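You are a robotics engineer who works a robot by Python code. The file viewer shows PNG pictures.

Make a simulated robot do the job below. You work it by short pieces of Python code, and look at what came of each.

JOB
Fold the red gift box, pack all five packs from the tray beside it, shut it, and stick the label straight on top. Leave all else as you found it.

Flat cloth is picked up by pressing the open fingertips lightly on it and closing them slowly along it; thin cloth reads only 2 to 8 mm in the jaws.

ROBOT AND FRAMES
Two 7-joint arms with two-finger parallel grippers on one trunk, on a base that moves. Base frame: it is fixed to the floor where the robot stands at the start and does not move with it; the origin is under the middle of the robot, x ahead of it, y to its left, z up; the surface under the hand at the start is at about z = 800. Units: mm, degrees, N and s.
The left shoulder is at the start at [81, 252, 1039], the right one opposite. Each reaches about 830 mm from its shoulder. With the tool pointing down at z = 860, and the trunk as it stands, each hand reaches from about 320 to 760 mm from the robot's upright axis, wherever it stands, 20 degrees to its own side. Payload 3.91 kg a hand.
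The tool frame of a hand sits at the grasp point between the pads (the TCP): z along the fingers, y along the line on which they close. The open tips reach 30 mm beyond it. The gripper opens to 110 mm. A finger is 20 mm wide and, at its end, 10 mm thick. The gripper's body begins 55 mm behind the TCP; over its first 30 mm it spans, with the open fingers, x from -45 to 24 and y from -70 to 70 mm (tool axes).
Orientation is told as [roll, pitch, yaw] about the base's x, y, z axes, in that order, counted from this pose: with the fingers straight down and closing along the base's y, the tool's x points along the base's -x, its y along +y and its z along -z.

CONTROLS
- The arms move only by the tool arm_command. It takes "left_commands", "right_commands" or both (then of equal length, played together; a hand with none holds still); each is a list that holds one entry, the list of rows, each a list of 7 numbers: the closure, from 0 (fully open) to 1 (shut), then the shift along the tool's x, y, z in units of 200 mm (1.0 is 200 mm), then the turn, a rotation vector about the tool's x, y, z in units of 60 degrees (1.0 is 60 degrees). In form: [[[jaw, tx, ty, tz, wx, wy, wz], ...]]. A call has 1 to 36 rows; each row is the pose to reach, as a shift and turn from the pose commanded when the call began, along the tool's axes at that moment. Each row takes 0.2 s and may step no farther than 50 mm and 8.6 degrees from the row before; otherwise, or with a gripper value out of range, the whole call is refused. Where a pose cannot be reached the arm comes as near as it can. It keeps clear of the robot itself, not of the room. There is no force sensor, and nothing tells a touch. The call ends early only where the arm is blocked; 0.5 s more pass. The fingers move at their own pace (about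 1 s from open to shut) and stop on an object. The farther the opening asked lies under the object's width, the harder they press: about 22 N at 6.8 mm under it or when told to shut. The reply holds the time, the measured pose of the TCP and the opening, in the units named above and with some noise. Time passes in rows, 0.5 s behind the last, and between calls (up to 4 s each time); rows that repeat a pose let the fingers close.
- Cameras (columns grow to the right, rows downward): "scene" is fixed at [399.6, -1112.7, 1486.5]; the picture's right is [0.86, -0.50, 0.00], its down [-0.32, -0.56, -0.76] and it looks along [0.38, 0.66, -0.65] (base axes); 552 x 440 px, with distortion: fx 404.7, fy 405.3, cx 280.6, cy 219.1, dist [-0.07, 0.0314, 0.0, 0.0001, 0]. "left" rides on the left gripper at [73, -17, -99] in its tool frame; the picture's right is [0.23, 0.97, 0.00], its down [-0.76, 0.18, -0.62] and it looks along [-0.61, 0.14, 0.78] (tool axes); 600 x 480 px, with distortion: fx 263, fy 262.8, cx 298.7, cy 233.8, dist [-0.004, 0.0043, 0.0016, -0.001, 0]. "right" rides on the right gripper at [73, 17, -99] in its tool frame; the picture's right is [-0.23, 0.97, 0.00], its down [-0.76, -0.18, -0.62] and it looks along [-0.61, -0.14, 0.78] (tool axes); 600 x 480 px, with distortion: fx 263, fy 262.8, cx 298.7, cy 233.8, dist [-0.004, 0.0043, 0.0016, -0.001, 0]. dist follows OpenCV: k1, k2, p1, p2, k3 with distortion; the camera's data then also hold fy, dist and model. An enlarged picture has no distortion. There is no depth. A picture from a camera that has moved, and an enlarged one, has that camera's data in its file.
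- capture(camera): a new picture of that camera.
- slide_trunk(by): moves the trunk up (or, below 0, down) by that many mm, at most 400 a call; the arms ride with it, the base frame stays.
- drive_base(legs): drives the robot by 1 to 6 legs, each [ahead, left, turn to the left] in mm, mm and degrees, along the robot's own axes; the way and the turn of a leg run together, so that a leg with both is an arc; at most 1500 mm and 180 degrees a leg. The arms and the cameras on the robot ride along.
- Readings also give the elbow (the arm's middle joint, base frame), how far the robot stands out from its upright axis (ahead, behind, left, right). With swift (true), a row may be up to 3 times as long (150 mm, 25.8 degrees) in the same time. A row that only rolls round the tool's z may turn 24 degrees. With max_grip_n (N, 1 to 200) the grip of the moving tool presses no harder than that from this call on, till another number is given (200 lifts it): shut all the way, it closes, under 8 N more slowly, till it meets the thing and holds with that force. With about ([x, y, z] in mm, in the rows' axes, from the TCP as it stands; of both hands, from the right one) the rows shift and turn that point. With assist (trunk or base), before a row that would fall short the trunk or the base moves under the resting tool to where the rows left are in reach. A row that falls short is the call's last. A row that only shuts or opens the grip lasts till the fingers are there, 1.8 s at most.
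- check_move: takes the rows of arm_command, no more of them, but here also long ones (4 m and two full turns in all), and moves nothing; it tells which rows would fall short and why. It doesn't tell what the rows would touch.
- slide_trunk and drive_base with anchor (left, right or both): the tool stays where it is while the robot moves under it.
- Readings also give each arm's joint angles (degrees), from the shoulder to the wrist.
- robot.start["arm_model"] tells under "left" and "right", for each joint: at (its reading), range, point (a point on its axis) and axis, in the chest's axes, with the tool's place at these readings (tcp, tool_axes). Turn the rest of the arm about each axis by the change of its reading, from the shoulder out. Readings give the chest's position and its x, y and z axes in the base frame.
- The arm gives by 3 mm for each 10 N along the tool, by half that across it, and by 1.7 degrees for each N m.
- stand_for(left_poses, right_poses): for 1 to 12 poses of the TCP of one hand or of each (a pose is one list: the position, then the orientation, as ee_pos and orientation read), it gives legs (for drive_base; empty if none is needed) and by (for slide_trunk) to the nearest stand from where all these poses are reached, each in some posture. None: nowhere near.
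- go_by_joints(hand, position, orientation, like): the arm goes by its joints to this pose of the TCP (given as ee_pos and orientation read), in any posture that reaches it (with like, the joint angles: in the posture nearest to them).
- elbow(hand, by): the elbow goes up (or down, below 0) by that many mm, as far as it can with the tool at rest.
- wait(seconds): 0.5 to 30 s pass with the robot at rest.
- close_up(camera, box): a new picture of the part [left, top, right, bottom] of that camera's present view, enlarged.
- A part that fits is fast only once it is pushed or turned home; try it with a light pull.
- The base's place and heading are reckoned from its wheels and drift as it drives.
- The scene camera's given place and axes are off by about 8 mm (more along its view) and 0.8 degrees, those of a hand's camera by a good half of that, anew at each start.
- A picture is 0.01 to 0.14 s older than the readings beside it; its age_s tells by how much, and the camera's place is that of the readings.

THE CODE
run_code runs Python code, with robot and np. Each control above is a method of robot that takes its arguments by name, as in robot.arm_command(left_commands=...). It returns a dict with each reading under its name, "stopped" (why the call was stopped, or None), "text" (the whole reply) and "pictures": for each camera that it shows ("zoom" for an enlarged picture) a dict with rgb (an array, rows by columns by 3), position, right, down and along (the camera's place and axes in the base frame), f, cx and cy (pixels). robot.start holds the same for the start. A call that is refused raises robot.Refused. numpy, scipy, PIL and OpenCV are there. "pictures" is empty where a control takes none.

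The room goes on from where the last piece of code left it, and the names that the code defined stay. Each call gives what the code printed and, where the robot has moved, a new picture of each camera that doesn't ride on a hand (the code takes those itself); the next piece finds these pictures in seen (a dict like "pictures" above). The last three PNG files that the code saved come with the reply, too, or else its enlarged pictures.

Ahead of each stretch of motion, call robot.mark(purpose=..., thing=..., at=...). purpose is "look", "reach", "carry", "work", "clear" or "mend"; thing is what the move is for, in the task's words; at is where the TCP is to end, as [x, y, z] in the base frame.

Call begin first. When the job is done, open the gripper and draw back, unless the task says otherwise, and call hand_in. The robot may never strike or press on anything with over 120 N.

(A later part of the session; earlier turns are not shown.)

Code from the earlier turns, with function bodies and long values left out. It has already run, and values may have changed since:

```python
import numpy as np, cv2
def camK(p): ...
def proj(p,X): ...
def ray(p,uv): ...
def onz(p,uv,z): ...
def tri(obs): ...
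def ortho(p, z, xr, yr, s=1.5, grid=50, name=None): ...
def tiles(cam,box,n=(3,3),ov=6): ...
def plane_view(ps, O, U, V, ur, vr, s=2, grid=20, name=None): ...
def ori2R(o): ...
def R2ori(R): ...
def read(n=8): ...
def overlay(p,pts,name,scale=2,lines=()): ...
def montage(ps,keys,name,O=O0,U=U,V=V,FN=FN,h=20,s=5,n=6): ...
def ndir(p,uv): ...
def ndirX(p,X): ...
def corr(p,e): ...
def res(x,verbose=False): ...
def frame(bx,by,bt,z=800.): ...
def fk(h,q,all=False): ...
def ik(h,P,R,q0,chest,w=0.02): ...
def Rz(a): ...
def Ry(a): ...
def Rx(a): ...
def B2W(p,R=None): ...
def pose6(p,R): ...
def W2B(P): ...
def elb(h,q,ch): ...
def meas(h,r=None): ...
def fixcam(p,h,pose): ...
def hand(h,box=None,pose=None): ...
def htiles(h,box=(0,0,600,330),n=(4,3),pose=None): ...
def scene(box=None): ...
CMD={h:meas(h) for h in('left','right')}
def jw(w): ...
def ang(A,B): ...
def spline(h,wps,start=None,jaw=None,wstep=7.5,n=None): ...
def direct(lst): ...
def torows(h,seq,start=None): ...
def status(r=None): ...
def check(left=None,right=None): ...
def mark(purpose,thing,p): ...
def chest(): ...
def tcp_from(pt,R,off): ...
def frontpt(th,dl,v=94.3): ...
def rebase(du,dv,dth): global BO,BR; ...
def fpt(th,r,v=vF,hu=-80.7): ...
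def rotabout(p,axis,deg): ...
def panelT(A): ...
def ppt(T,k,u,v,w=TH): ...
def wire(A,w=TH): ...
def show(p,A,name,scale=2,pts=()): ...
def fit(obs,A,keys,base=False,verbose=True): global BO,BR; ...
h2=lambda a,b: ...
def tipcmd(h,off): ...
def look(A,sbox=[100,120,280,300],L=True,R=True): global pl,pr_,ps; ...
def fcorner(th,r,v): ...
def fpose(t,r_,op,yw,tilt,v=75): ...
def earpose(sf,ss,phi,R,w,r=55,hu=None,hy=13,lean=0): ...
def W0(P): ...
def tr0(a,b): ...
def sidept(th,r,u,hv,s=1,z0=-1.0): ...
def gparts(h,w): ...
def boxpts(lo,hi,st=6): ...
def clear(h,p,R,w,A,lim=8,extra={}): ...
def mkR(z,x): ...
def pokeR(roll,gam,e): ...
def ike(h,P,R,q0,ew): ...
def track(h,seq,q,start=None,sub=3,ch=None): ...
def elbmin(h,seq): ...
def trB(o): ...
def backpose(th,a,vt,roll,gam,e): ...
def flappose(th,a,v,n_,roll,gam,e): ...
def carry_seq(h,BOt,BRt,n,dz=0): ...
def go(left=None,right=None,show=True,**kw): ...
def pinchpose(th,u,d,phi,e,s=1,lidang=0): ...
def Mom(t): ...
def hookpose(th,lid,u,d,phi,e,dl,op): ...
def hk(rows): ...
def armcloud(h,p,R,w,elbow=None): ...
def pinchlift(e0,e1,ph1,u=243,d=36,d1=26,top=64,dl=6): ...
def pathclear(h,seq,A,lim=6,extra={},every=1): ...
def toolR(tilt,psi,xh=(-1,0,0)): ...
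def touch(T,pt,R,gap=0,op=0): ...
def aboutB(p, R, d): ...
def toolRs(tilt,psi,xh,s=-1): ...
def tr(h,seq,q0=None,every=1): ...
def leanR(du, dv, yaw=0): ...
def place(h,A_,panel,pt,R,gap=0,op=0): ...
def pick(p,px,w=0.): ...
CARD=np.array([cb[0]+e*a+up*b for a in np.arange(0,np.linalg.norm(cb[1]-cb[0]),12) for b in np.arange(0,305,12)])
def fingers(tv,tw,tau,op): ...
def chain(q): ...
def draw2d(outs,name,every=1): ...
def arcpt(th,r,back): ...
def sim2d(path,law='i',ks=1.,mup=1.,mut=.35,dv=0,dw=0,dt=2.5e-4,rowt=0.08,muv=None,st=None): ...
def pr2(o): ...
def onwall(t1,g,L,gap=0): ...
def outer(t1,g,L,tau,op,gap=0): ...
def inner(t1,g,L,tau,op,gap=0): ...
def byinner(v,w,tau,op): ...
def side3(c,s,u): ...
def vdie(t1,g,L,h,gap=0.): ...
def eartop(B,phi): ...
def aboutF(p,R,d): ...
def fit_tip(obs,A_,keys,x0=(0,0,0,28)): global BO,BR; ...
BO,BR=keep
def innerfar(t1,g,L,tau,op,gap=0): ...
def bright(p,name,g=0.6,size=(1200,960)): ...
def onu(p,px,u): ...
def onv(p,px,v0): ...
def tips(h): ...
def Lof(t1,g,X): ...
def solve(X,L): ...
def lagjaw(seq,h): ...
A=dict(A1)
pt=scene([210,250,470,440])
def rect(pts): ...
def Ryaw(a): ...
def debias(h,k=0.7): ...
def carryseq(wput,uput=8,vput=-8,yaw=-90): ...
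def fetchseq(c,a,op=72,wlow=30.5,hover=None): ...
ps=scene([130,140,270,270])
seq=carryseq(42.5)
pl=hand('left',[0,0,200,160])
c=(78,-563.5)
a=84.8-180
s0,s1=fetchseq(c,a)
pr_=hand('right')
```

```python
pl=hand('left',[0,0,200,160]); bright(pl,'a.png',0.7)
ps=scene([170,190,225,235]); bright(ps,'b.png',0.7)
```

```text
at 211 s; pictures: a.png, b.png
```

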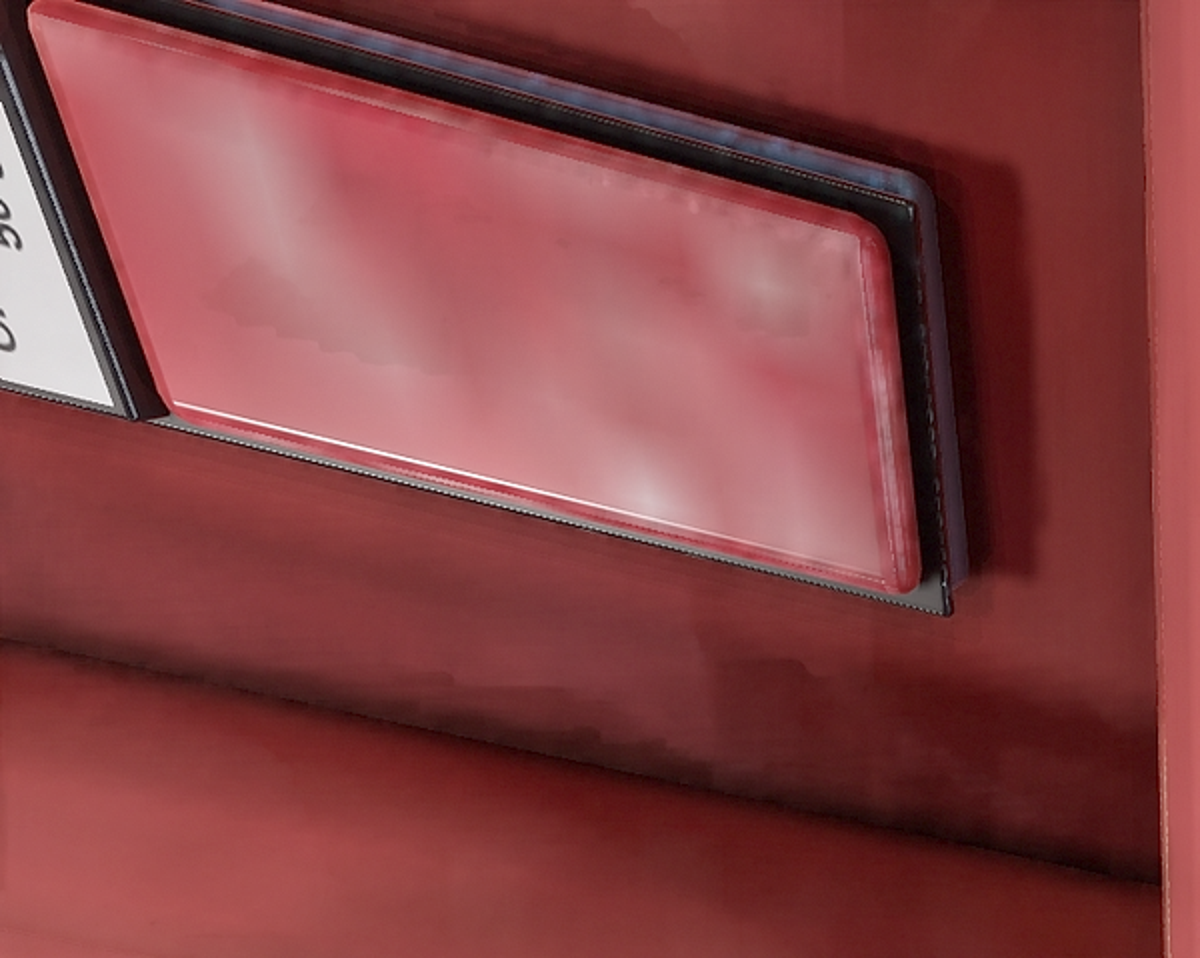

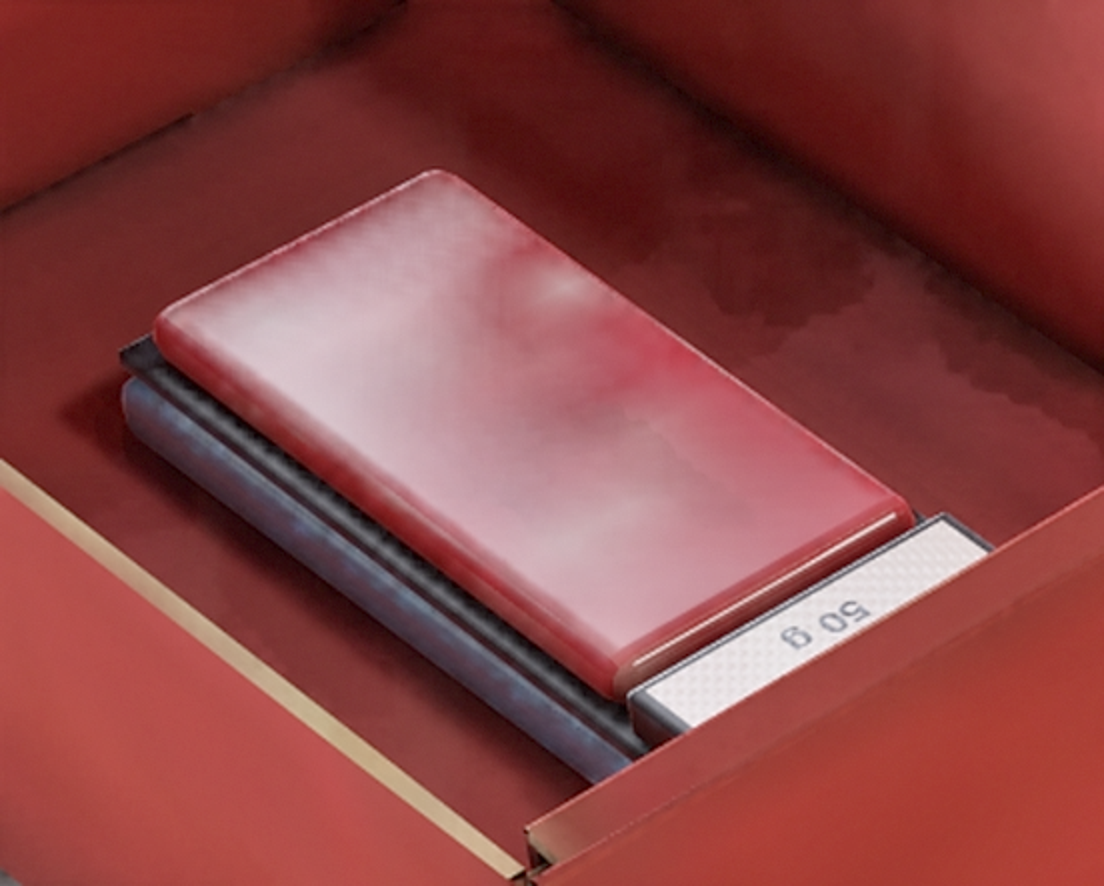

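```python
hs=[]
for a_,b_ in [((942,520),(113,406)),((168,320),(863,235)),((433,180),(886,578)),((120,352),(915,203))]:
    X,r=tri([(ps,h2(*a_)),(pl,h2(*b_))]); print(W2B(X).round(1),r); hs.append(W2B(X)[2])
top=float(np.clip(np.mean(hs[:3]),21,25)); print(top)
seq=carryseq(top+32-1.5)
mark('carry','ribeye pack',(8,-8,top+32))
go(right=seq)
pl=hand('left',[0,0,200,160]); bright(pl,'b.png',0.7)
```

```text
[ 33.4 -48.9  22.5] [0.7, 0.7]
[-12.8  62.2  20. ] [0.2, 0.2]
[31.2 61.  21.4] [1.1, 1.1]
[-17.8  67.5  14.5] [0.4, 0.4]
21.31960322677286
["right joints allow a turn about the tool's z of: [0.0, -340.0]"]
left at [ 21.3 205.9 198.2] err [0.5 0.3 1. ] rot [-0.1  0.  -0.1] w 29.9 q [ 152.   50. -101.  118.  -68.   91. -110.] elb [-107.  488.  369.]
right at [ 8.2 -8.9 54.1] err [ 0.2 -0.9  2.3] rot [-0.1 -0.1  0.1] w 55.2 q [ 146.    8. -118.  105.  109.  -62.  172.] elb [ -54. -277.  381.]
t 215.7 stopped None chest [255.0, -385.0, 1068.9]
at 216 s; pictures: scene, b.png
```

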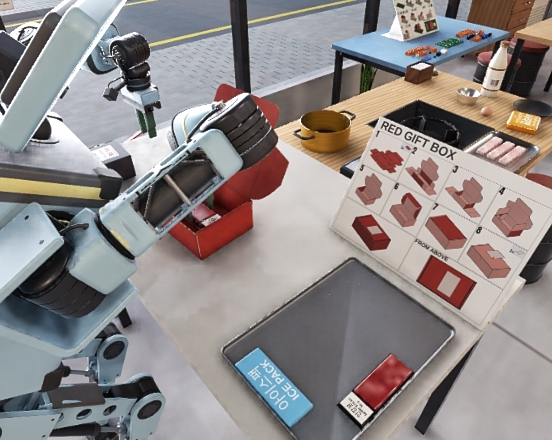

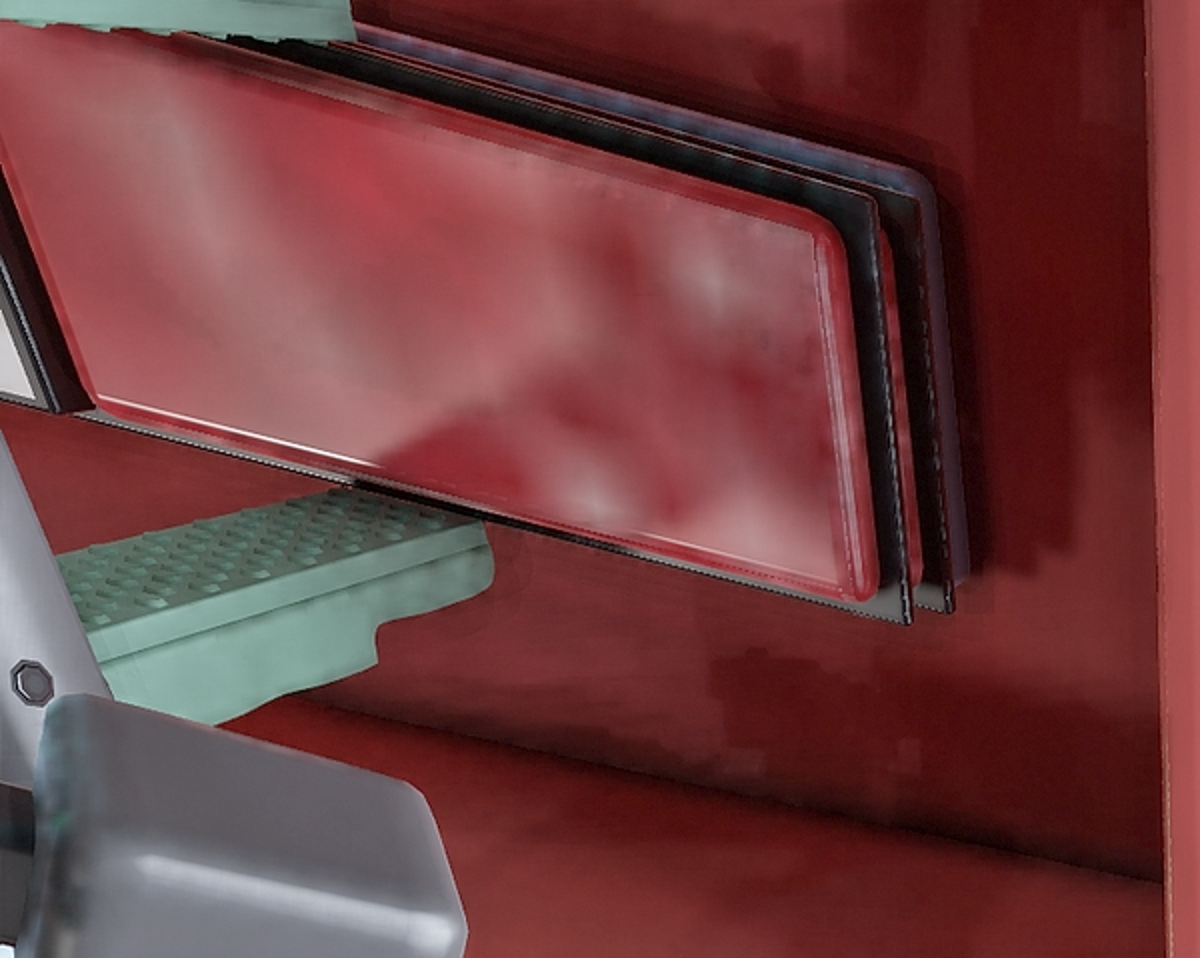

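```python
c=(-57.5,-603); a=-4.7
s0,s1=fetchseq(c,a,op=72,hover=62); print(len(s1)); elbmin('right',s1)
mark('reach','skirt steak pack',(c[0],c[1],62))
go(right=s0+s1)
pr_=hand('right'); bright(pr_,'a.png',0.9)
z1=hand('right',[150,0,330,240]); bright(z1,'b.png',0.8)
ps=scene([330,340,440,440]); bright(ps,'c.png',0.9)
```

```text
16
elbow min w 253.0 end [-365. -572.  253.] q min [ 148.    8. -127.   95.   89.  -95.    5.] max [ 162.   92. -114.  124.  115.  -63.  172.]
["right joints allow a turn about the tool's z of: [160.0, -170.0]"]
left at [ 21.3 206.  198.3] err [0.5 0.4 1.1] rot [-0.1  0.  -0.1] w 29.9 q [ 152.   50. -101.  119.  -68.   91. -110.] elb [-108.  490.  369.]
right at [ -56.9 -599.6   64.7] err [0.6 3.4 2.7] rot [-0.2 -0.2  0.1] w 72.5 q [ 137.   91. -105.   96.   89.  -89.    5.] elb [-364. -573.  258.]
t 220.2 stopped None chest [254.2, -384.1, 1070.5]
at 220 s; pictures: scene, a.png, b.png, c.png
```

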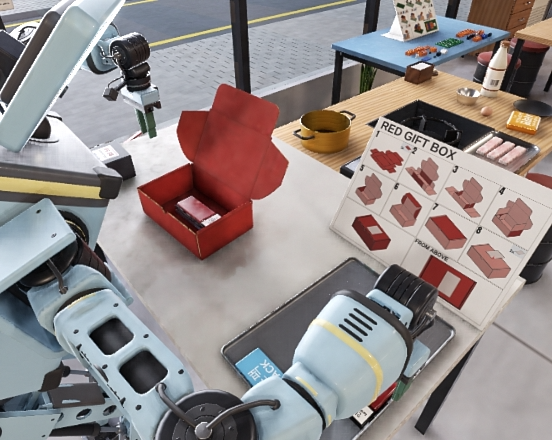

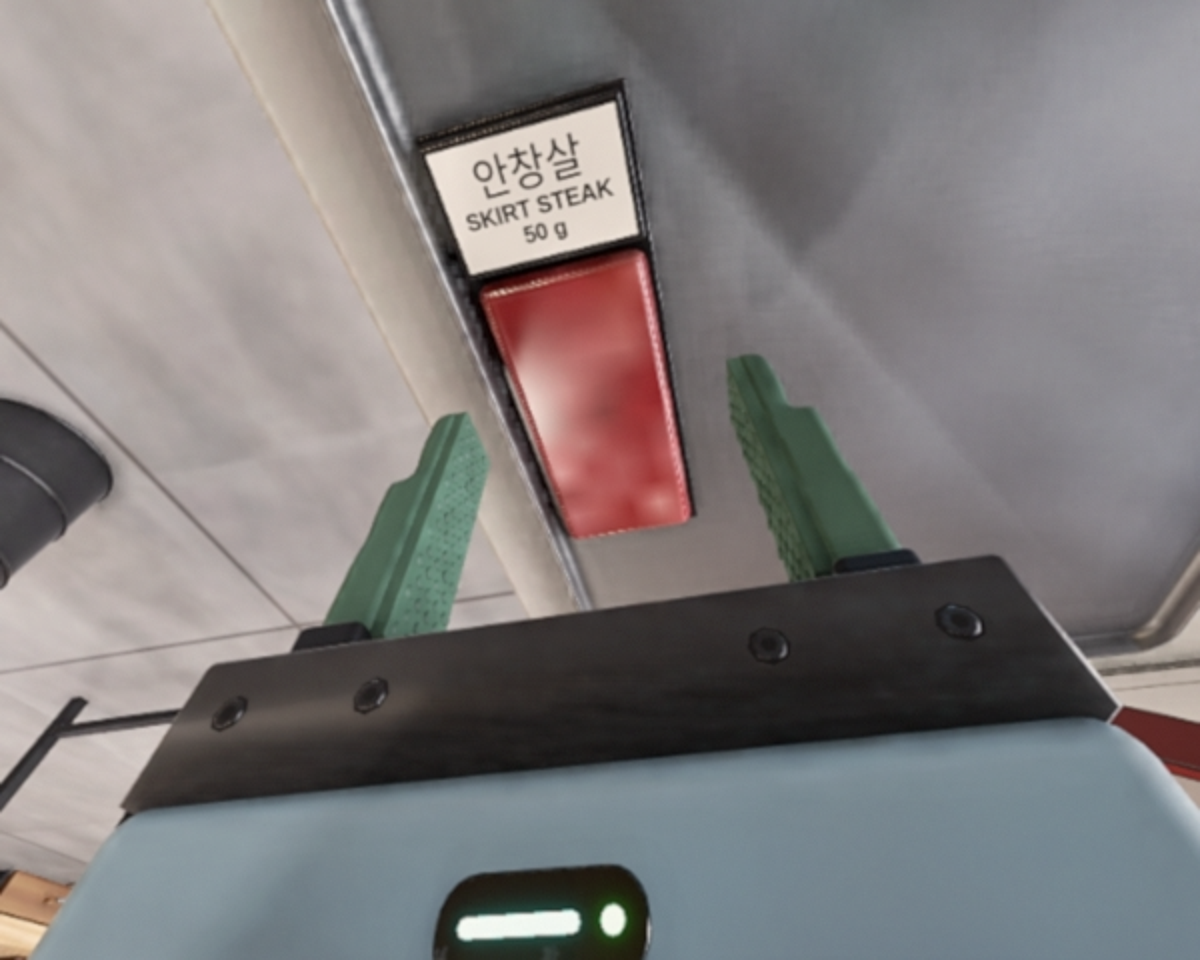

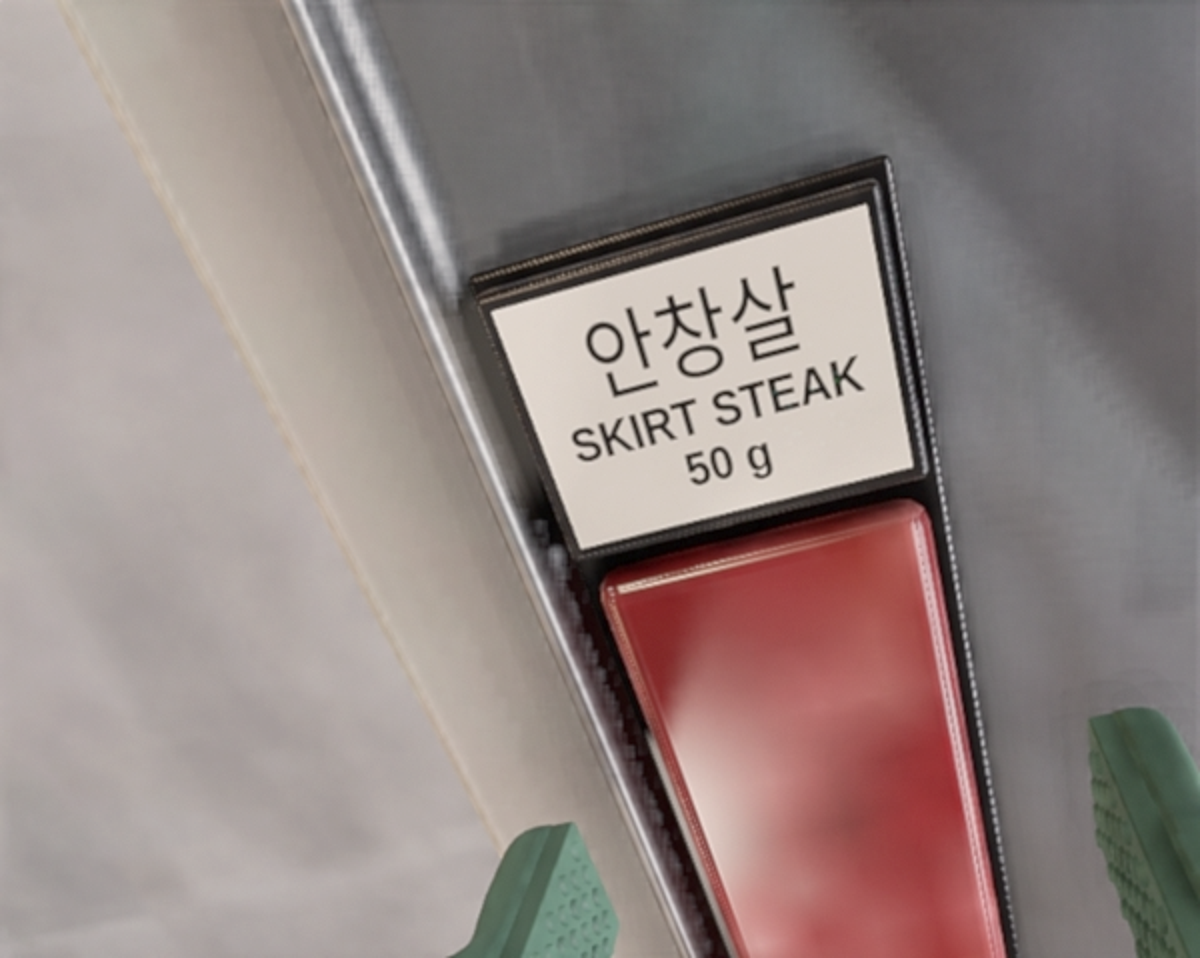

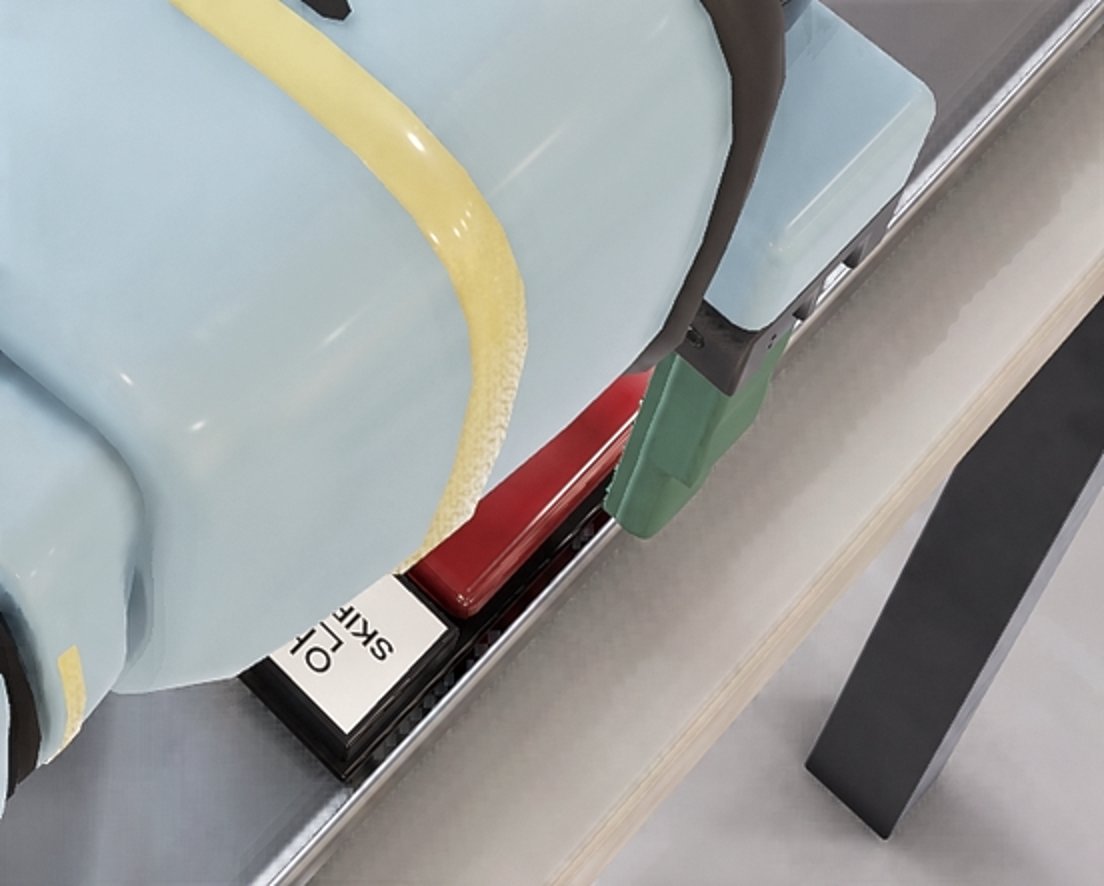

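```python
print([pick(z1,h2(*q),4.5).round(1) for q in [(471,278),(888,157),(1016,958),(735,958)]])
print('label',W2B(tri([(z1,h2(491,310)),(ps,h2(347,734))])[0]).round(1),W2B(tri([(z1,h2(581,549)),(ps,h2(449,629))])[0]).round(1),'base',W2B(tri([(z1,h2(471,278)),(ps,h2(343,779))])[0]).round(1))
for w in(6,8,10,12):
    a_=pick(z1,h2(293,0),w); b_=pick(z1,h2(690,958),w); s_=pick(ps,h2(450,698),w)
    print(w,a_.round(1),b_.round(1),s_.round(1),'R line v at that u',round(a_[1]+(b_[1]-a_[1])*(s_[0]-a_[0])/(b_[0]-a_[0]),1))
print([pick(z1,h2(*q),0).round(1) for q in [(58,0),(500,848)]], [pick(z1,h2(*q),2).round(1) for q in [(368,0),(465,290)]])
```

```text
[array([-133.4, -626.2,    4.5]), array([-129.3, -570.8,    4.5]), array([   1.5, -580.9,    4.5]), array([ -15.1, -634.3,    4.5])]
label [-128.6 -624.6   10.3] [ -97.3 -627.2    8.4] base [-132.5 -627.8    2.4]
6 [-163.4 -631.4    6. ] [ -18.9 -642.2    6. ] [-106. -635.    6.] R line v at that u -635.7
8 [-163.1 -630.7    8. ] [ -20.4 -641.4    8. ] [-107.  -635.2    8. ] R line v at that u -634.9
10 [-162.7 -630.    10. ] [ -21.8 -640.5   10. ] [-107.9 -635.5   10. ] R line v at that u -634.1
12 [-162.4 -629.3   12. ] [ -23.3 -639.7   12. ] [-108.8 -635.8   12. ] R line v at that u -633.3
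[array([-172.8, -660. ,    0. ]), array([ -50.2, -668.7,    0. ])] [array([-161.5, -624.5,    2. ]), array([-132.4, -628.4,    2. ])]
at 220 s; pictures: none, as the robot has not moved
```

```python
def rimgrip(c,a,side,err,op=72):
    """c: pack centre; side: +1/-1 tool y side of the rim"""
    R=Ryaw(a); n=-side*(R@[0,1,0]); c=np.array([c[0],c[1],0.]); e=np.array(err)
    base=c+n*(op/2-27.5-2.2)
    pts=[(base+[0,0,48],op),(base+[0,0,38],op),(base+n*3+[0,0,37.3],op-5),(base+n*5+[0,0,35.5],op-11),(base+n*5.5+[0,0,33],op-12),(base+n*5.5+[0,0,33],48)]
    return direct([(p-e,R,jw(o)) for p,o in pts])
c=(-56.5,-604.2); a=-4.2
seq=rimgrip(c,a,-1,(0.6,3.0,2.7)); print([W2B(s[0]).round(1).tolist() for s in seq])
mark('reach','skirt steak pack',(c[0],c[1]+12,33))
go(right=seq)
pr_=hand('right'); bright(pr_,'a.png',0.9)
ps=scene([330,340,440,440]); bright(ps,'b.png',0.9)
```

```text
[[-56.6, -600.9, 45.3], [-56.6, -600.9, 35.3], [-56.4, -597.9, 34.6], [-56.3, -595.9, 32.8], [-56.2, -595.4, 30.3], [-56.2, -595.4, 30.3]]
["right joints allow a turn about the tool's z of: [160.0, -170.0]"]
left at [ 19.1 206.2 198.8] err [-1.7  0.6  1.6] rot [-0.3 -0.1 -0.1] w 29.9 q [ 152.   50. -101.  119.  -68.   91. -110.] elb [-108.  490.  369.]
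right at [ -54.7 -597.4   42.5] err [ 1.5 -1.9 12.2] rot [-1.8 -0.6  0. ] w 55.4 q [ 134.   91. -106.   97.   88.  -85.    6.] elb [-362. -573.  257.]
t 222.0 stopped None chest [252.9, -384.7, 1069.9]
at 222 s; pictures: scene, a.png, b.png
```

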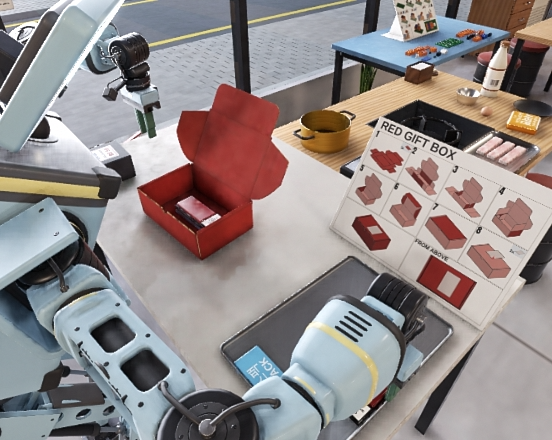

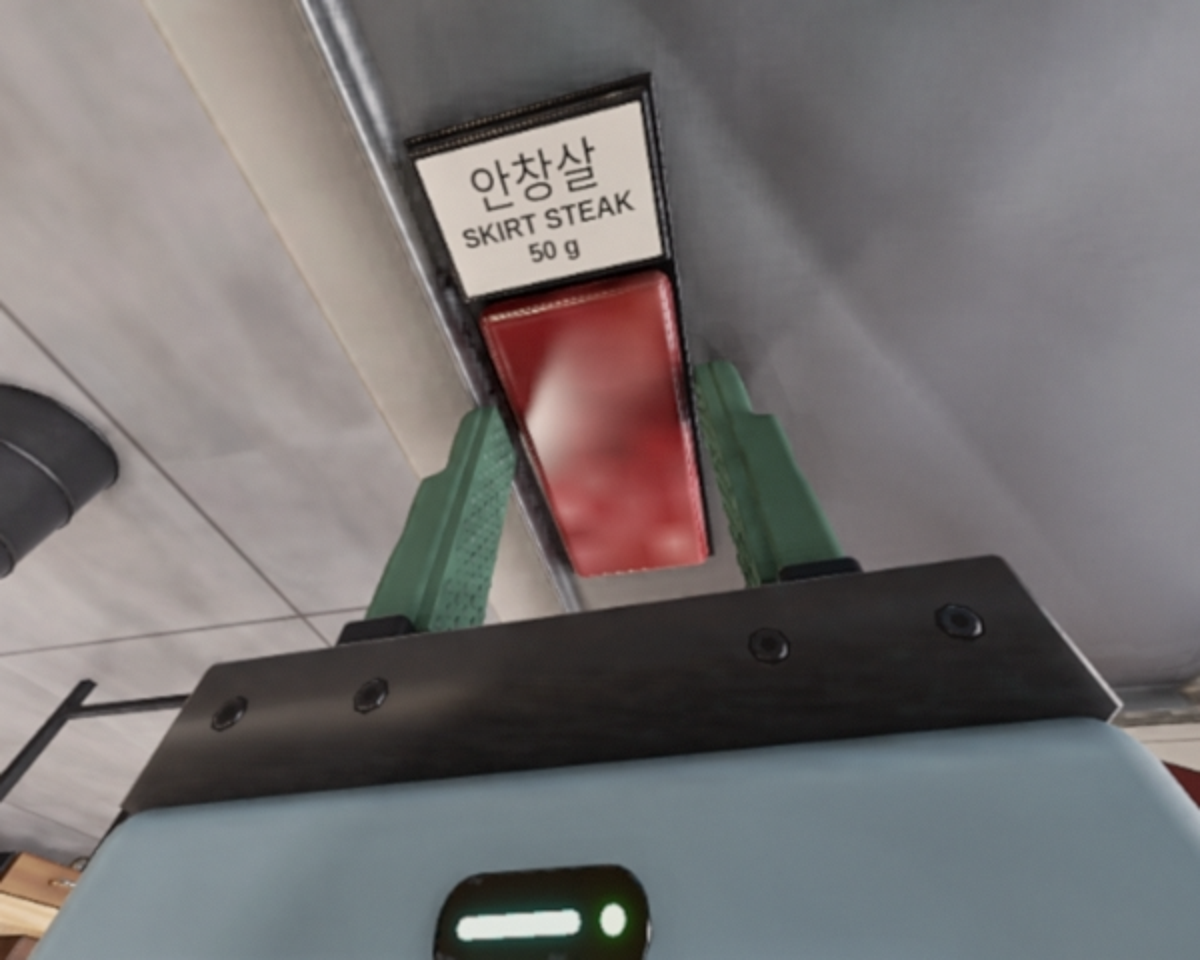

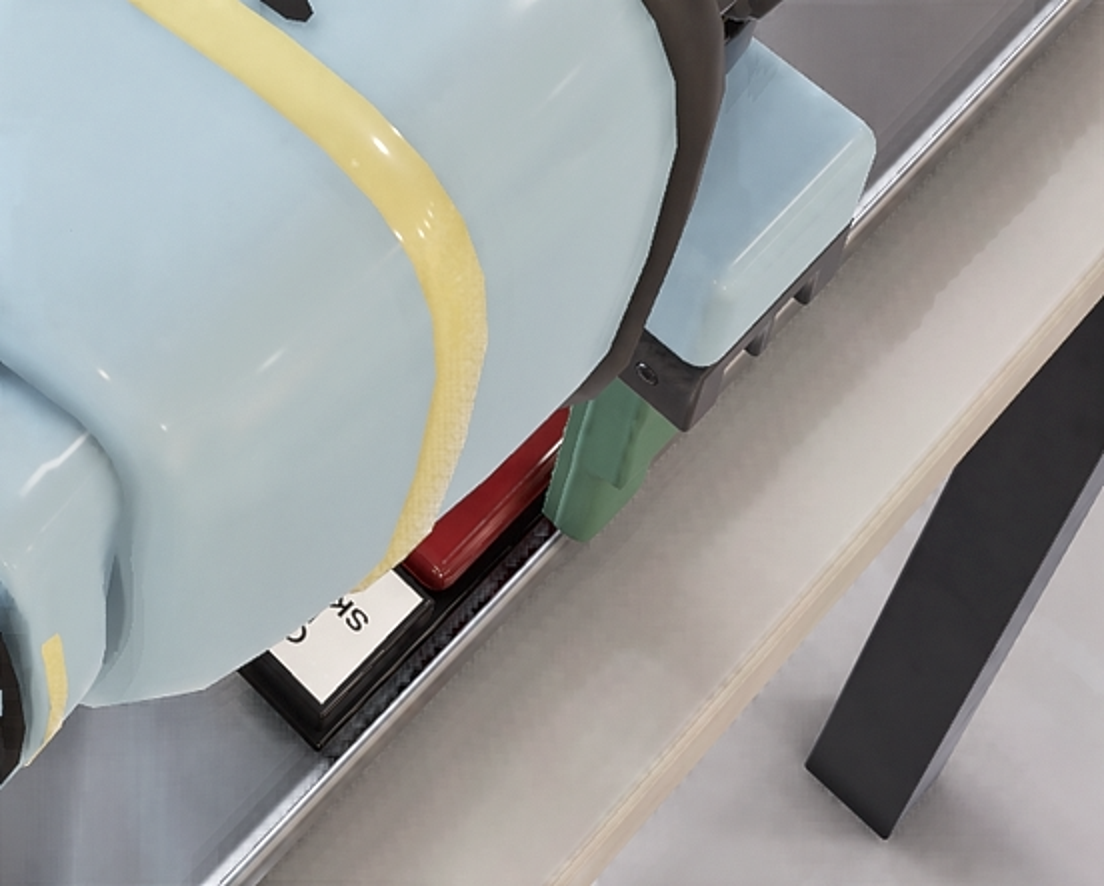

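```python
R=Ryaw(a); n=R@[0,1,0]; p0=np.array([-56.2,-599.5,0])
seq=direct([(p0+[0,0,39.8],R,jw(48)),(p0+n*6+[0,0,40],R,jw(48)),(p0+n*14+[0,0,40],R,jw(48)),(p0+n*15+[0,0,40],R,jw(48)),(p0+n*15+[0,0,39],R,jw(63)),(p0+n*15+[0,0,31],R,jw(63)),(p0+n*15+[0,0,31],R,jw(63)),(p0+n*15+[0,0,31],R,jw(48))])
mark('mend','skirt steak pack: off the rim for a full grip',p0+n*15+[0,0,34])
go(right=seq)
pr_=hand('right'); bright(pr_,'a.png',0.9)
ps=scene([330,340,440,440]); bright(ps,'b.png',0.9)
```

```text
["right joints allow a turn about the tool's z of: [160.0, -180.0]"]
left at [ 19.3 206.4 198.6] err [-1.6  0.8  1.4] rot [-0.3 -0.1 -0.1] w 29.9 q [ 152.   50. -101.  119.  -68.   91. -110.] elb [-108.  490.  369.]
right at [ -54.7 -585.7   42.6] err [ 0.4 -1.2 11.6] rot [-1.6 -0.7 -0.1] w 55.2 q [ 132.   91. -105.   99.   88.  -85.    8.] elb [-362. -573.  257.]
t 224.1 stopped None chest [252.9, -384.4, 1069.9]
at 224 s; pictures: scene, a.png, b.png
```

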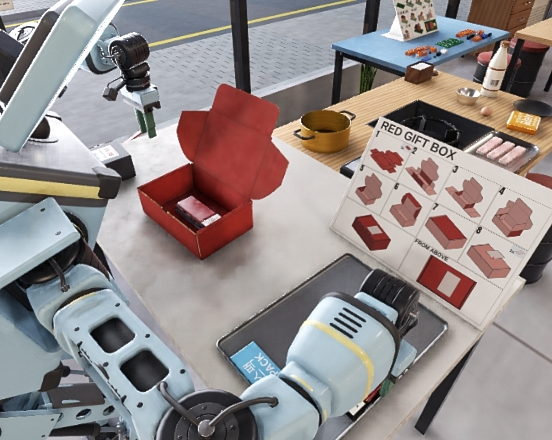

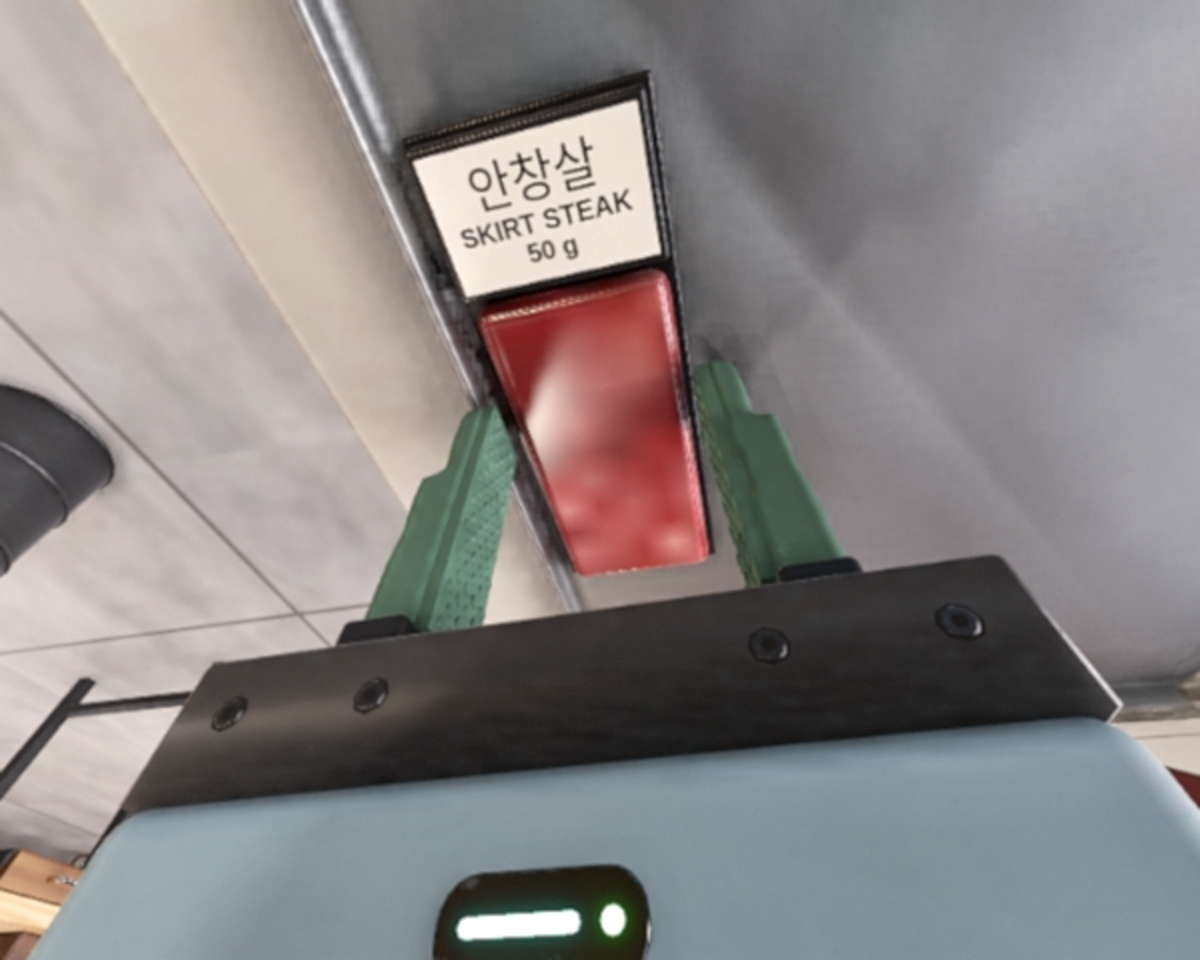

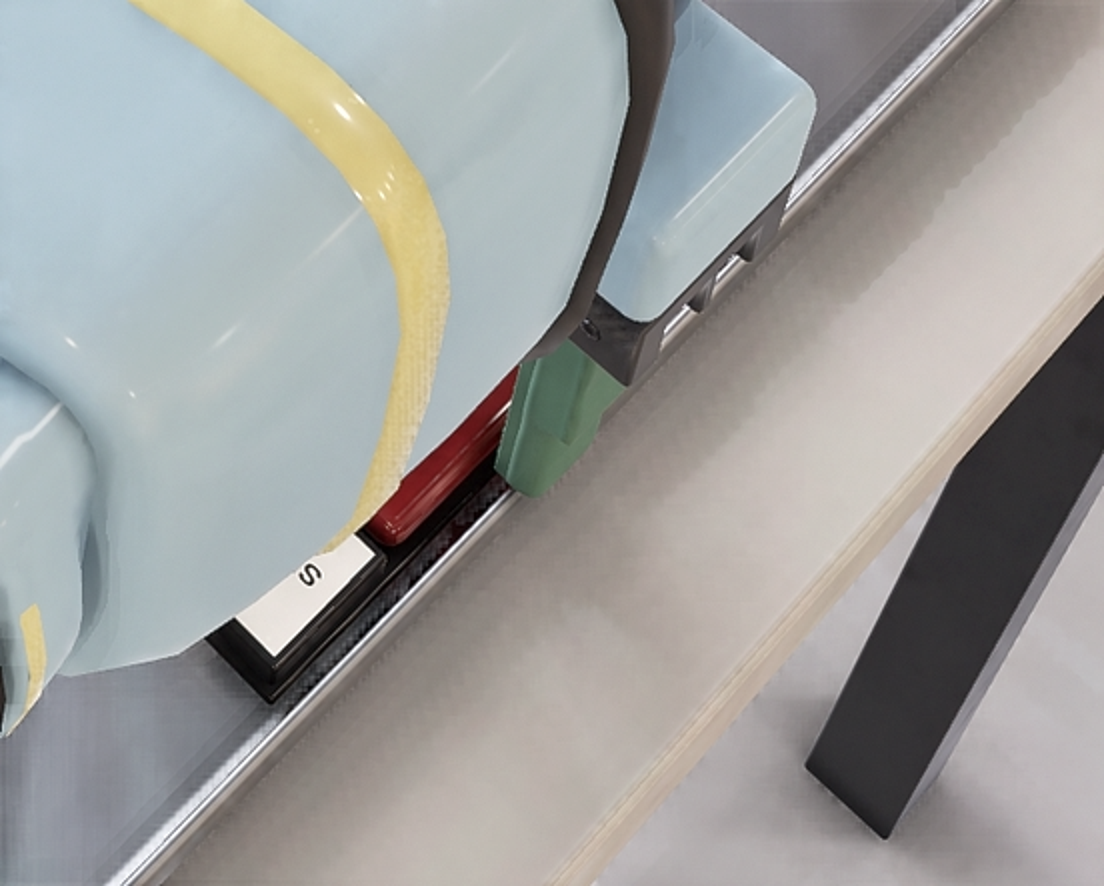

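```python
pt2=scene([210,250,470,440]); bright(pt2,'a.png',1.0)
```

```text
at 224 s; pictures: a.png
```

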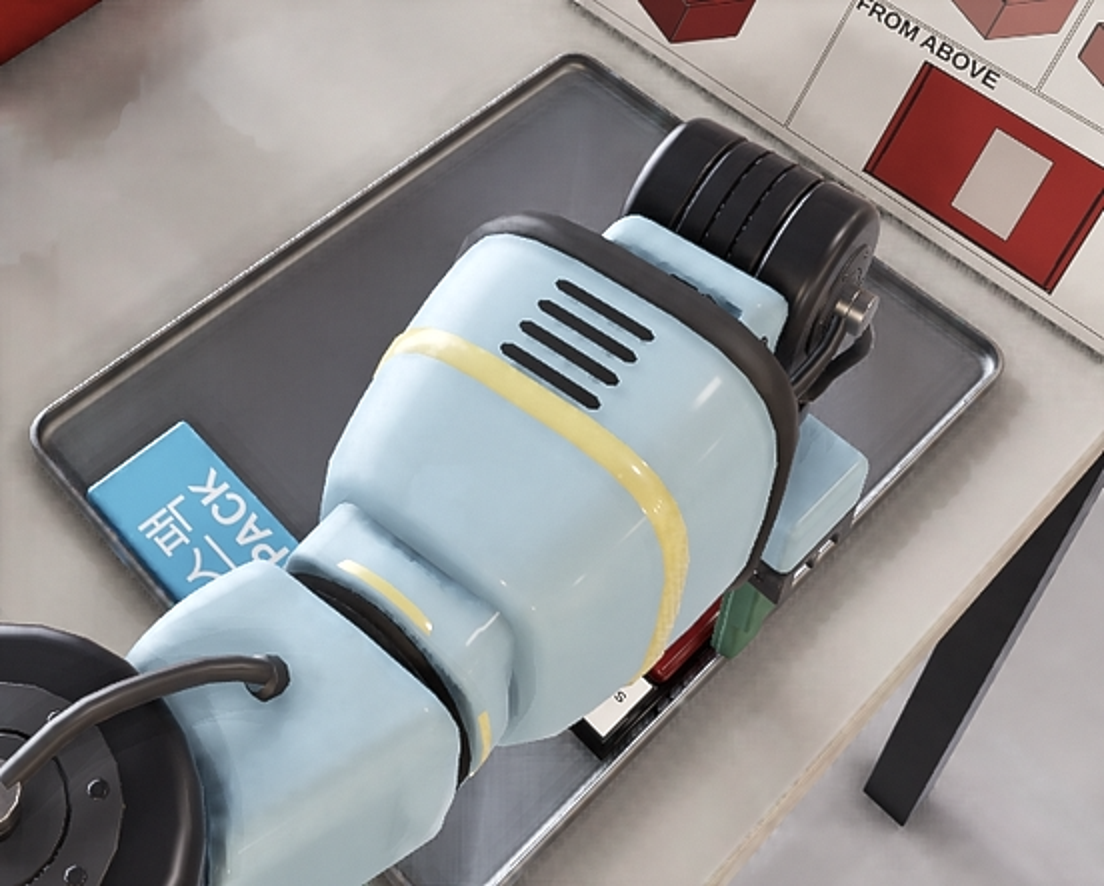

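```python
for a_,b_ in [((1030,385),(1003,357)),((50,468),(30,437)),((595,70),(575,54))]: print((pick(pt2,h2(*b_),8)-pick(pt,h2(*a_),8)).round(1))
pa=p0+n*15; pb=p0-n*4.5
seq=direct([(pa+[0,0,37],R,jw(48)),(pa*.5+pb*.5+[0,0,37],R,jw(48)),(pb+[0,0,37],R,jw(48)),(pb+[0,0,38],R,jw(48)),(pb+[0,0,46],R,jw(48)),(pb+n*4+[0,0,53],R,jw(48)),(pb+n*24+[0,0,54],R,jw(48))])
mark('mend','tray: slide it back, then lift the skirt steak pack',pb+n*24+[0,0,54])
go(right=seq)
pr_=hand('right'); bright(pr_,'a.png',0.9)
ps=scene([340,360,420,430]); bright(ps,'b.png',0.9)
pt2=scene([210,250,470,440]); bright(pt2,'c.png',1.0)
```

```text
[ 5.7 16.5  0. ]
[ 3.6 19.   0. ]
[ 2.3 16.   0. ]
["right joints allow a turn about the tool's z of: [160.0, -180.0]"]
left at [ 19.9 205.1 198. ] err [-0.9 -0.5  0.8] rot [-0.1  0.  -0.1] w 29.9 q [ 152.   50. -101.  119.  -68.   91. -110.] elb [-108.  490.  369.]
right at [ -54.1 -579.1   55.5] err [0.7 1.  1.5] rot [-0.2 -0.3 -0.1] w 55.1 q [ 132.   91. -102.   99.   89.  -88.    8.] elb [-365. -573.  258.]
t 225.8 stopped None chest [254.7, -384.6, 1070.7]
at 226 s; pictures: scene, a.png, b.png, c.png
```

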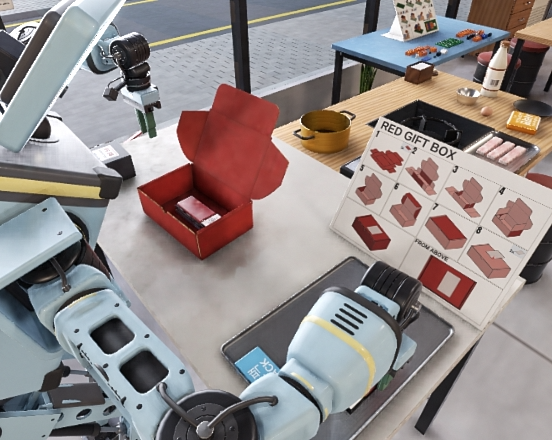

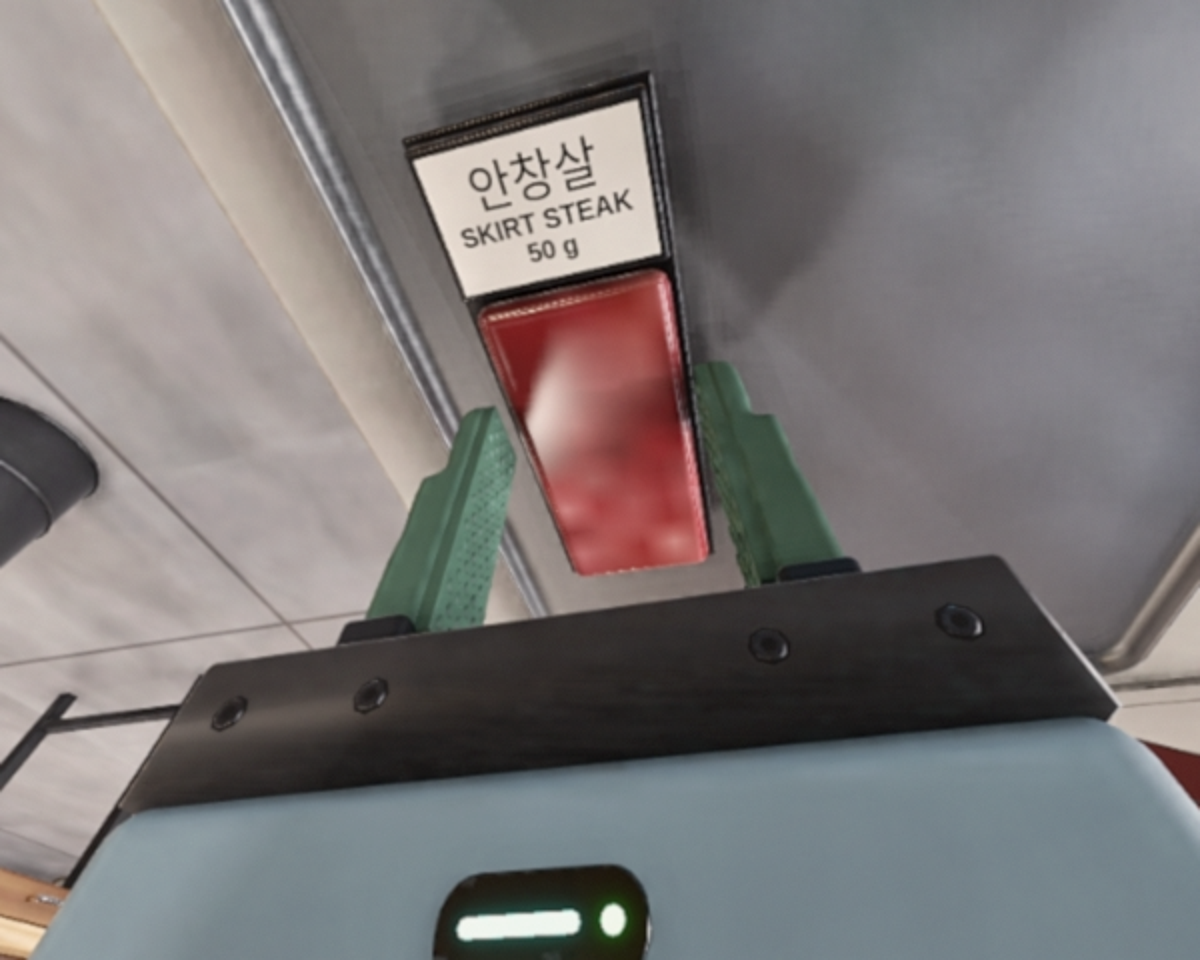

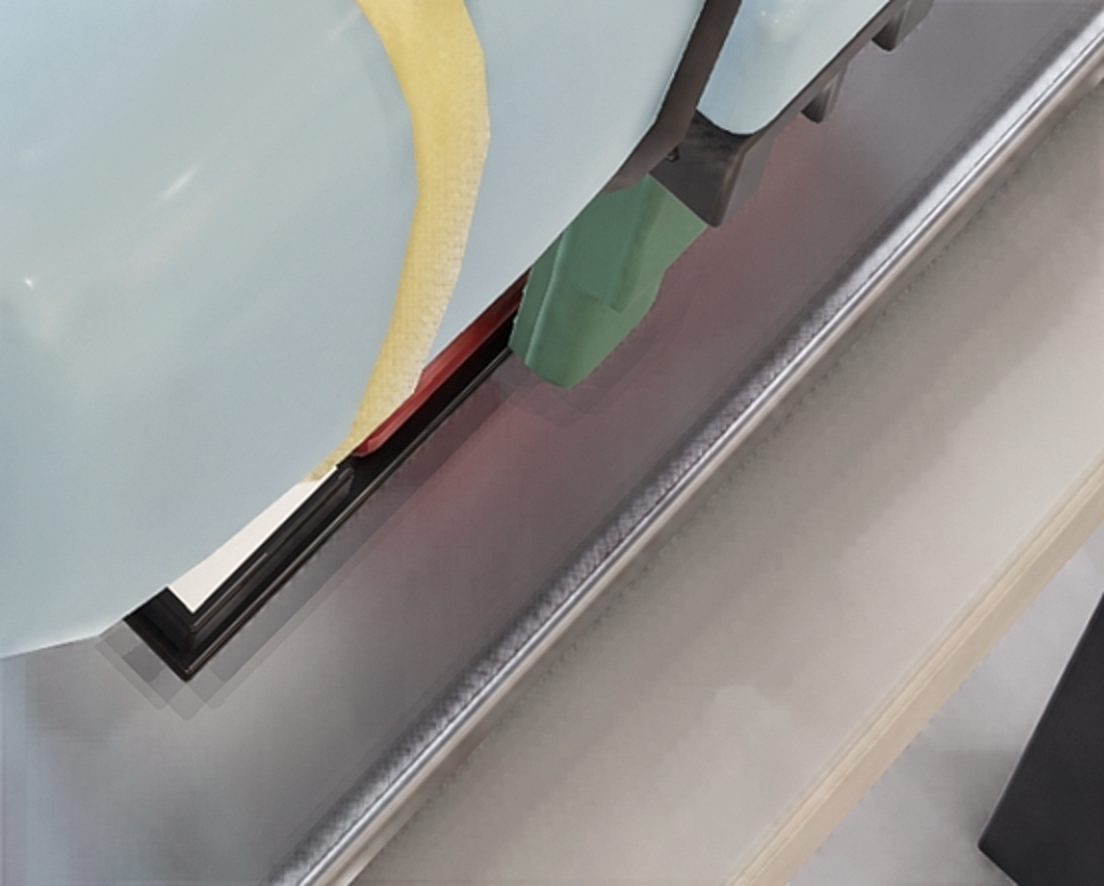

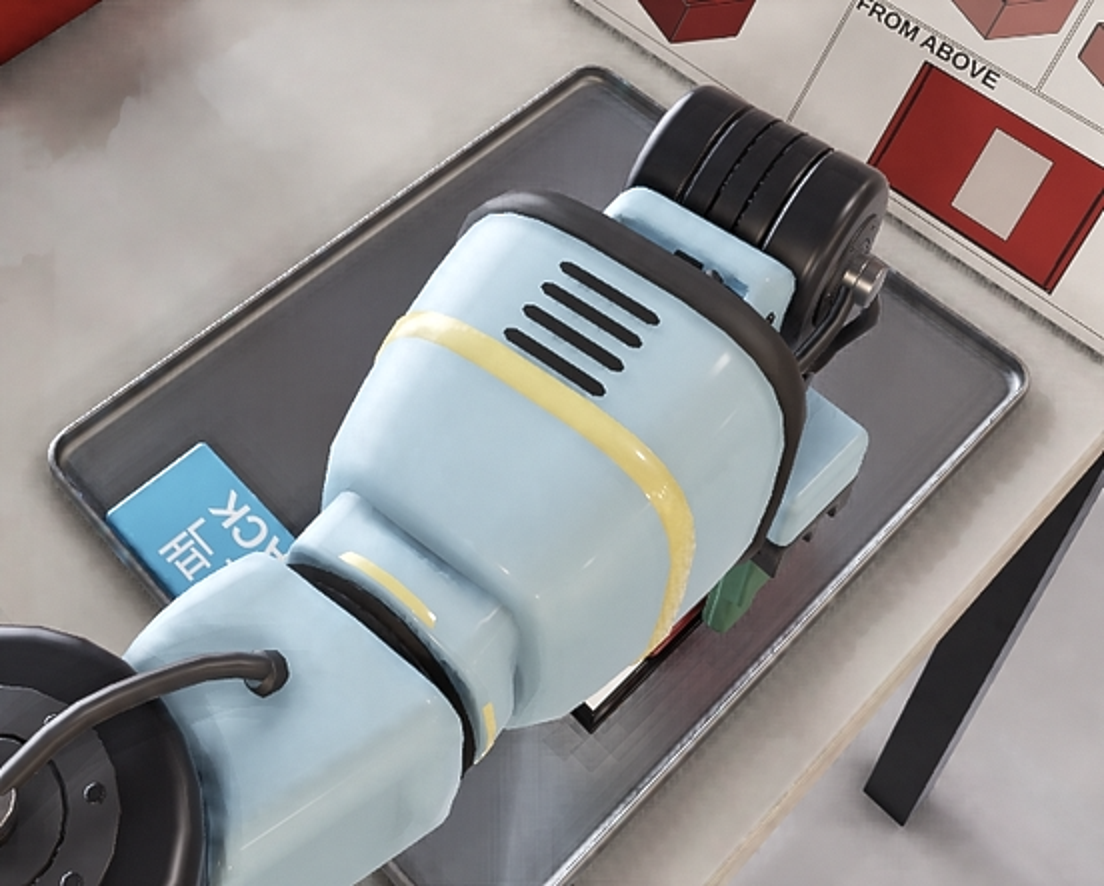

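```python
seq=carryseq(70.3); print(len(seq),[W2B(s[0]).round(0).tolist() for s in seq[-7:]])
mark('carry','skirt steak pack',(8,-8,72))
go(right=seq)
pl=hand('left',[0,0,200,160]); bright(pl,'b.png',0.7); pr_=hand('right'); bright(pr_,'a.png',0.8)
```

```text
19 [[4.0, -135.0, 145.0], [7.0, -91.0, 145.0], [8.0, -54.0, 143.0], [8.0, -21.0, 125.0], [8.0, -8.0, 100.0], [8.0, -8.0, 78.0], [8.0, -8.0, 70.0]]
["right joints allow a turn about the tool's z of: [0.0, -340.0]"]
left at [ 19.9 205.1 197.9] err [-0.9 -0.5  0.7] rot [-0.1  0.  -0.1] w 29.9 q [ 152.   50. -101.  118.  -68.   91. -110.] elb [-108.  490.  369.]
right at [ 8.1 -5.8 72.8] err [0.1 2.2 2.5] rot [-0.2 -0.2 -0.1] w 55.1 q [ 146.    9. -114.  104.  109.  -66.  173.] elb [ -57. -282.  378.]
t 230.0 stopped None chest [254.8, -384.6, 1070.2]
at 230 s; pictures: scene, b.png, a.png
```

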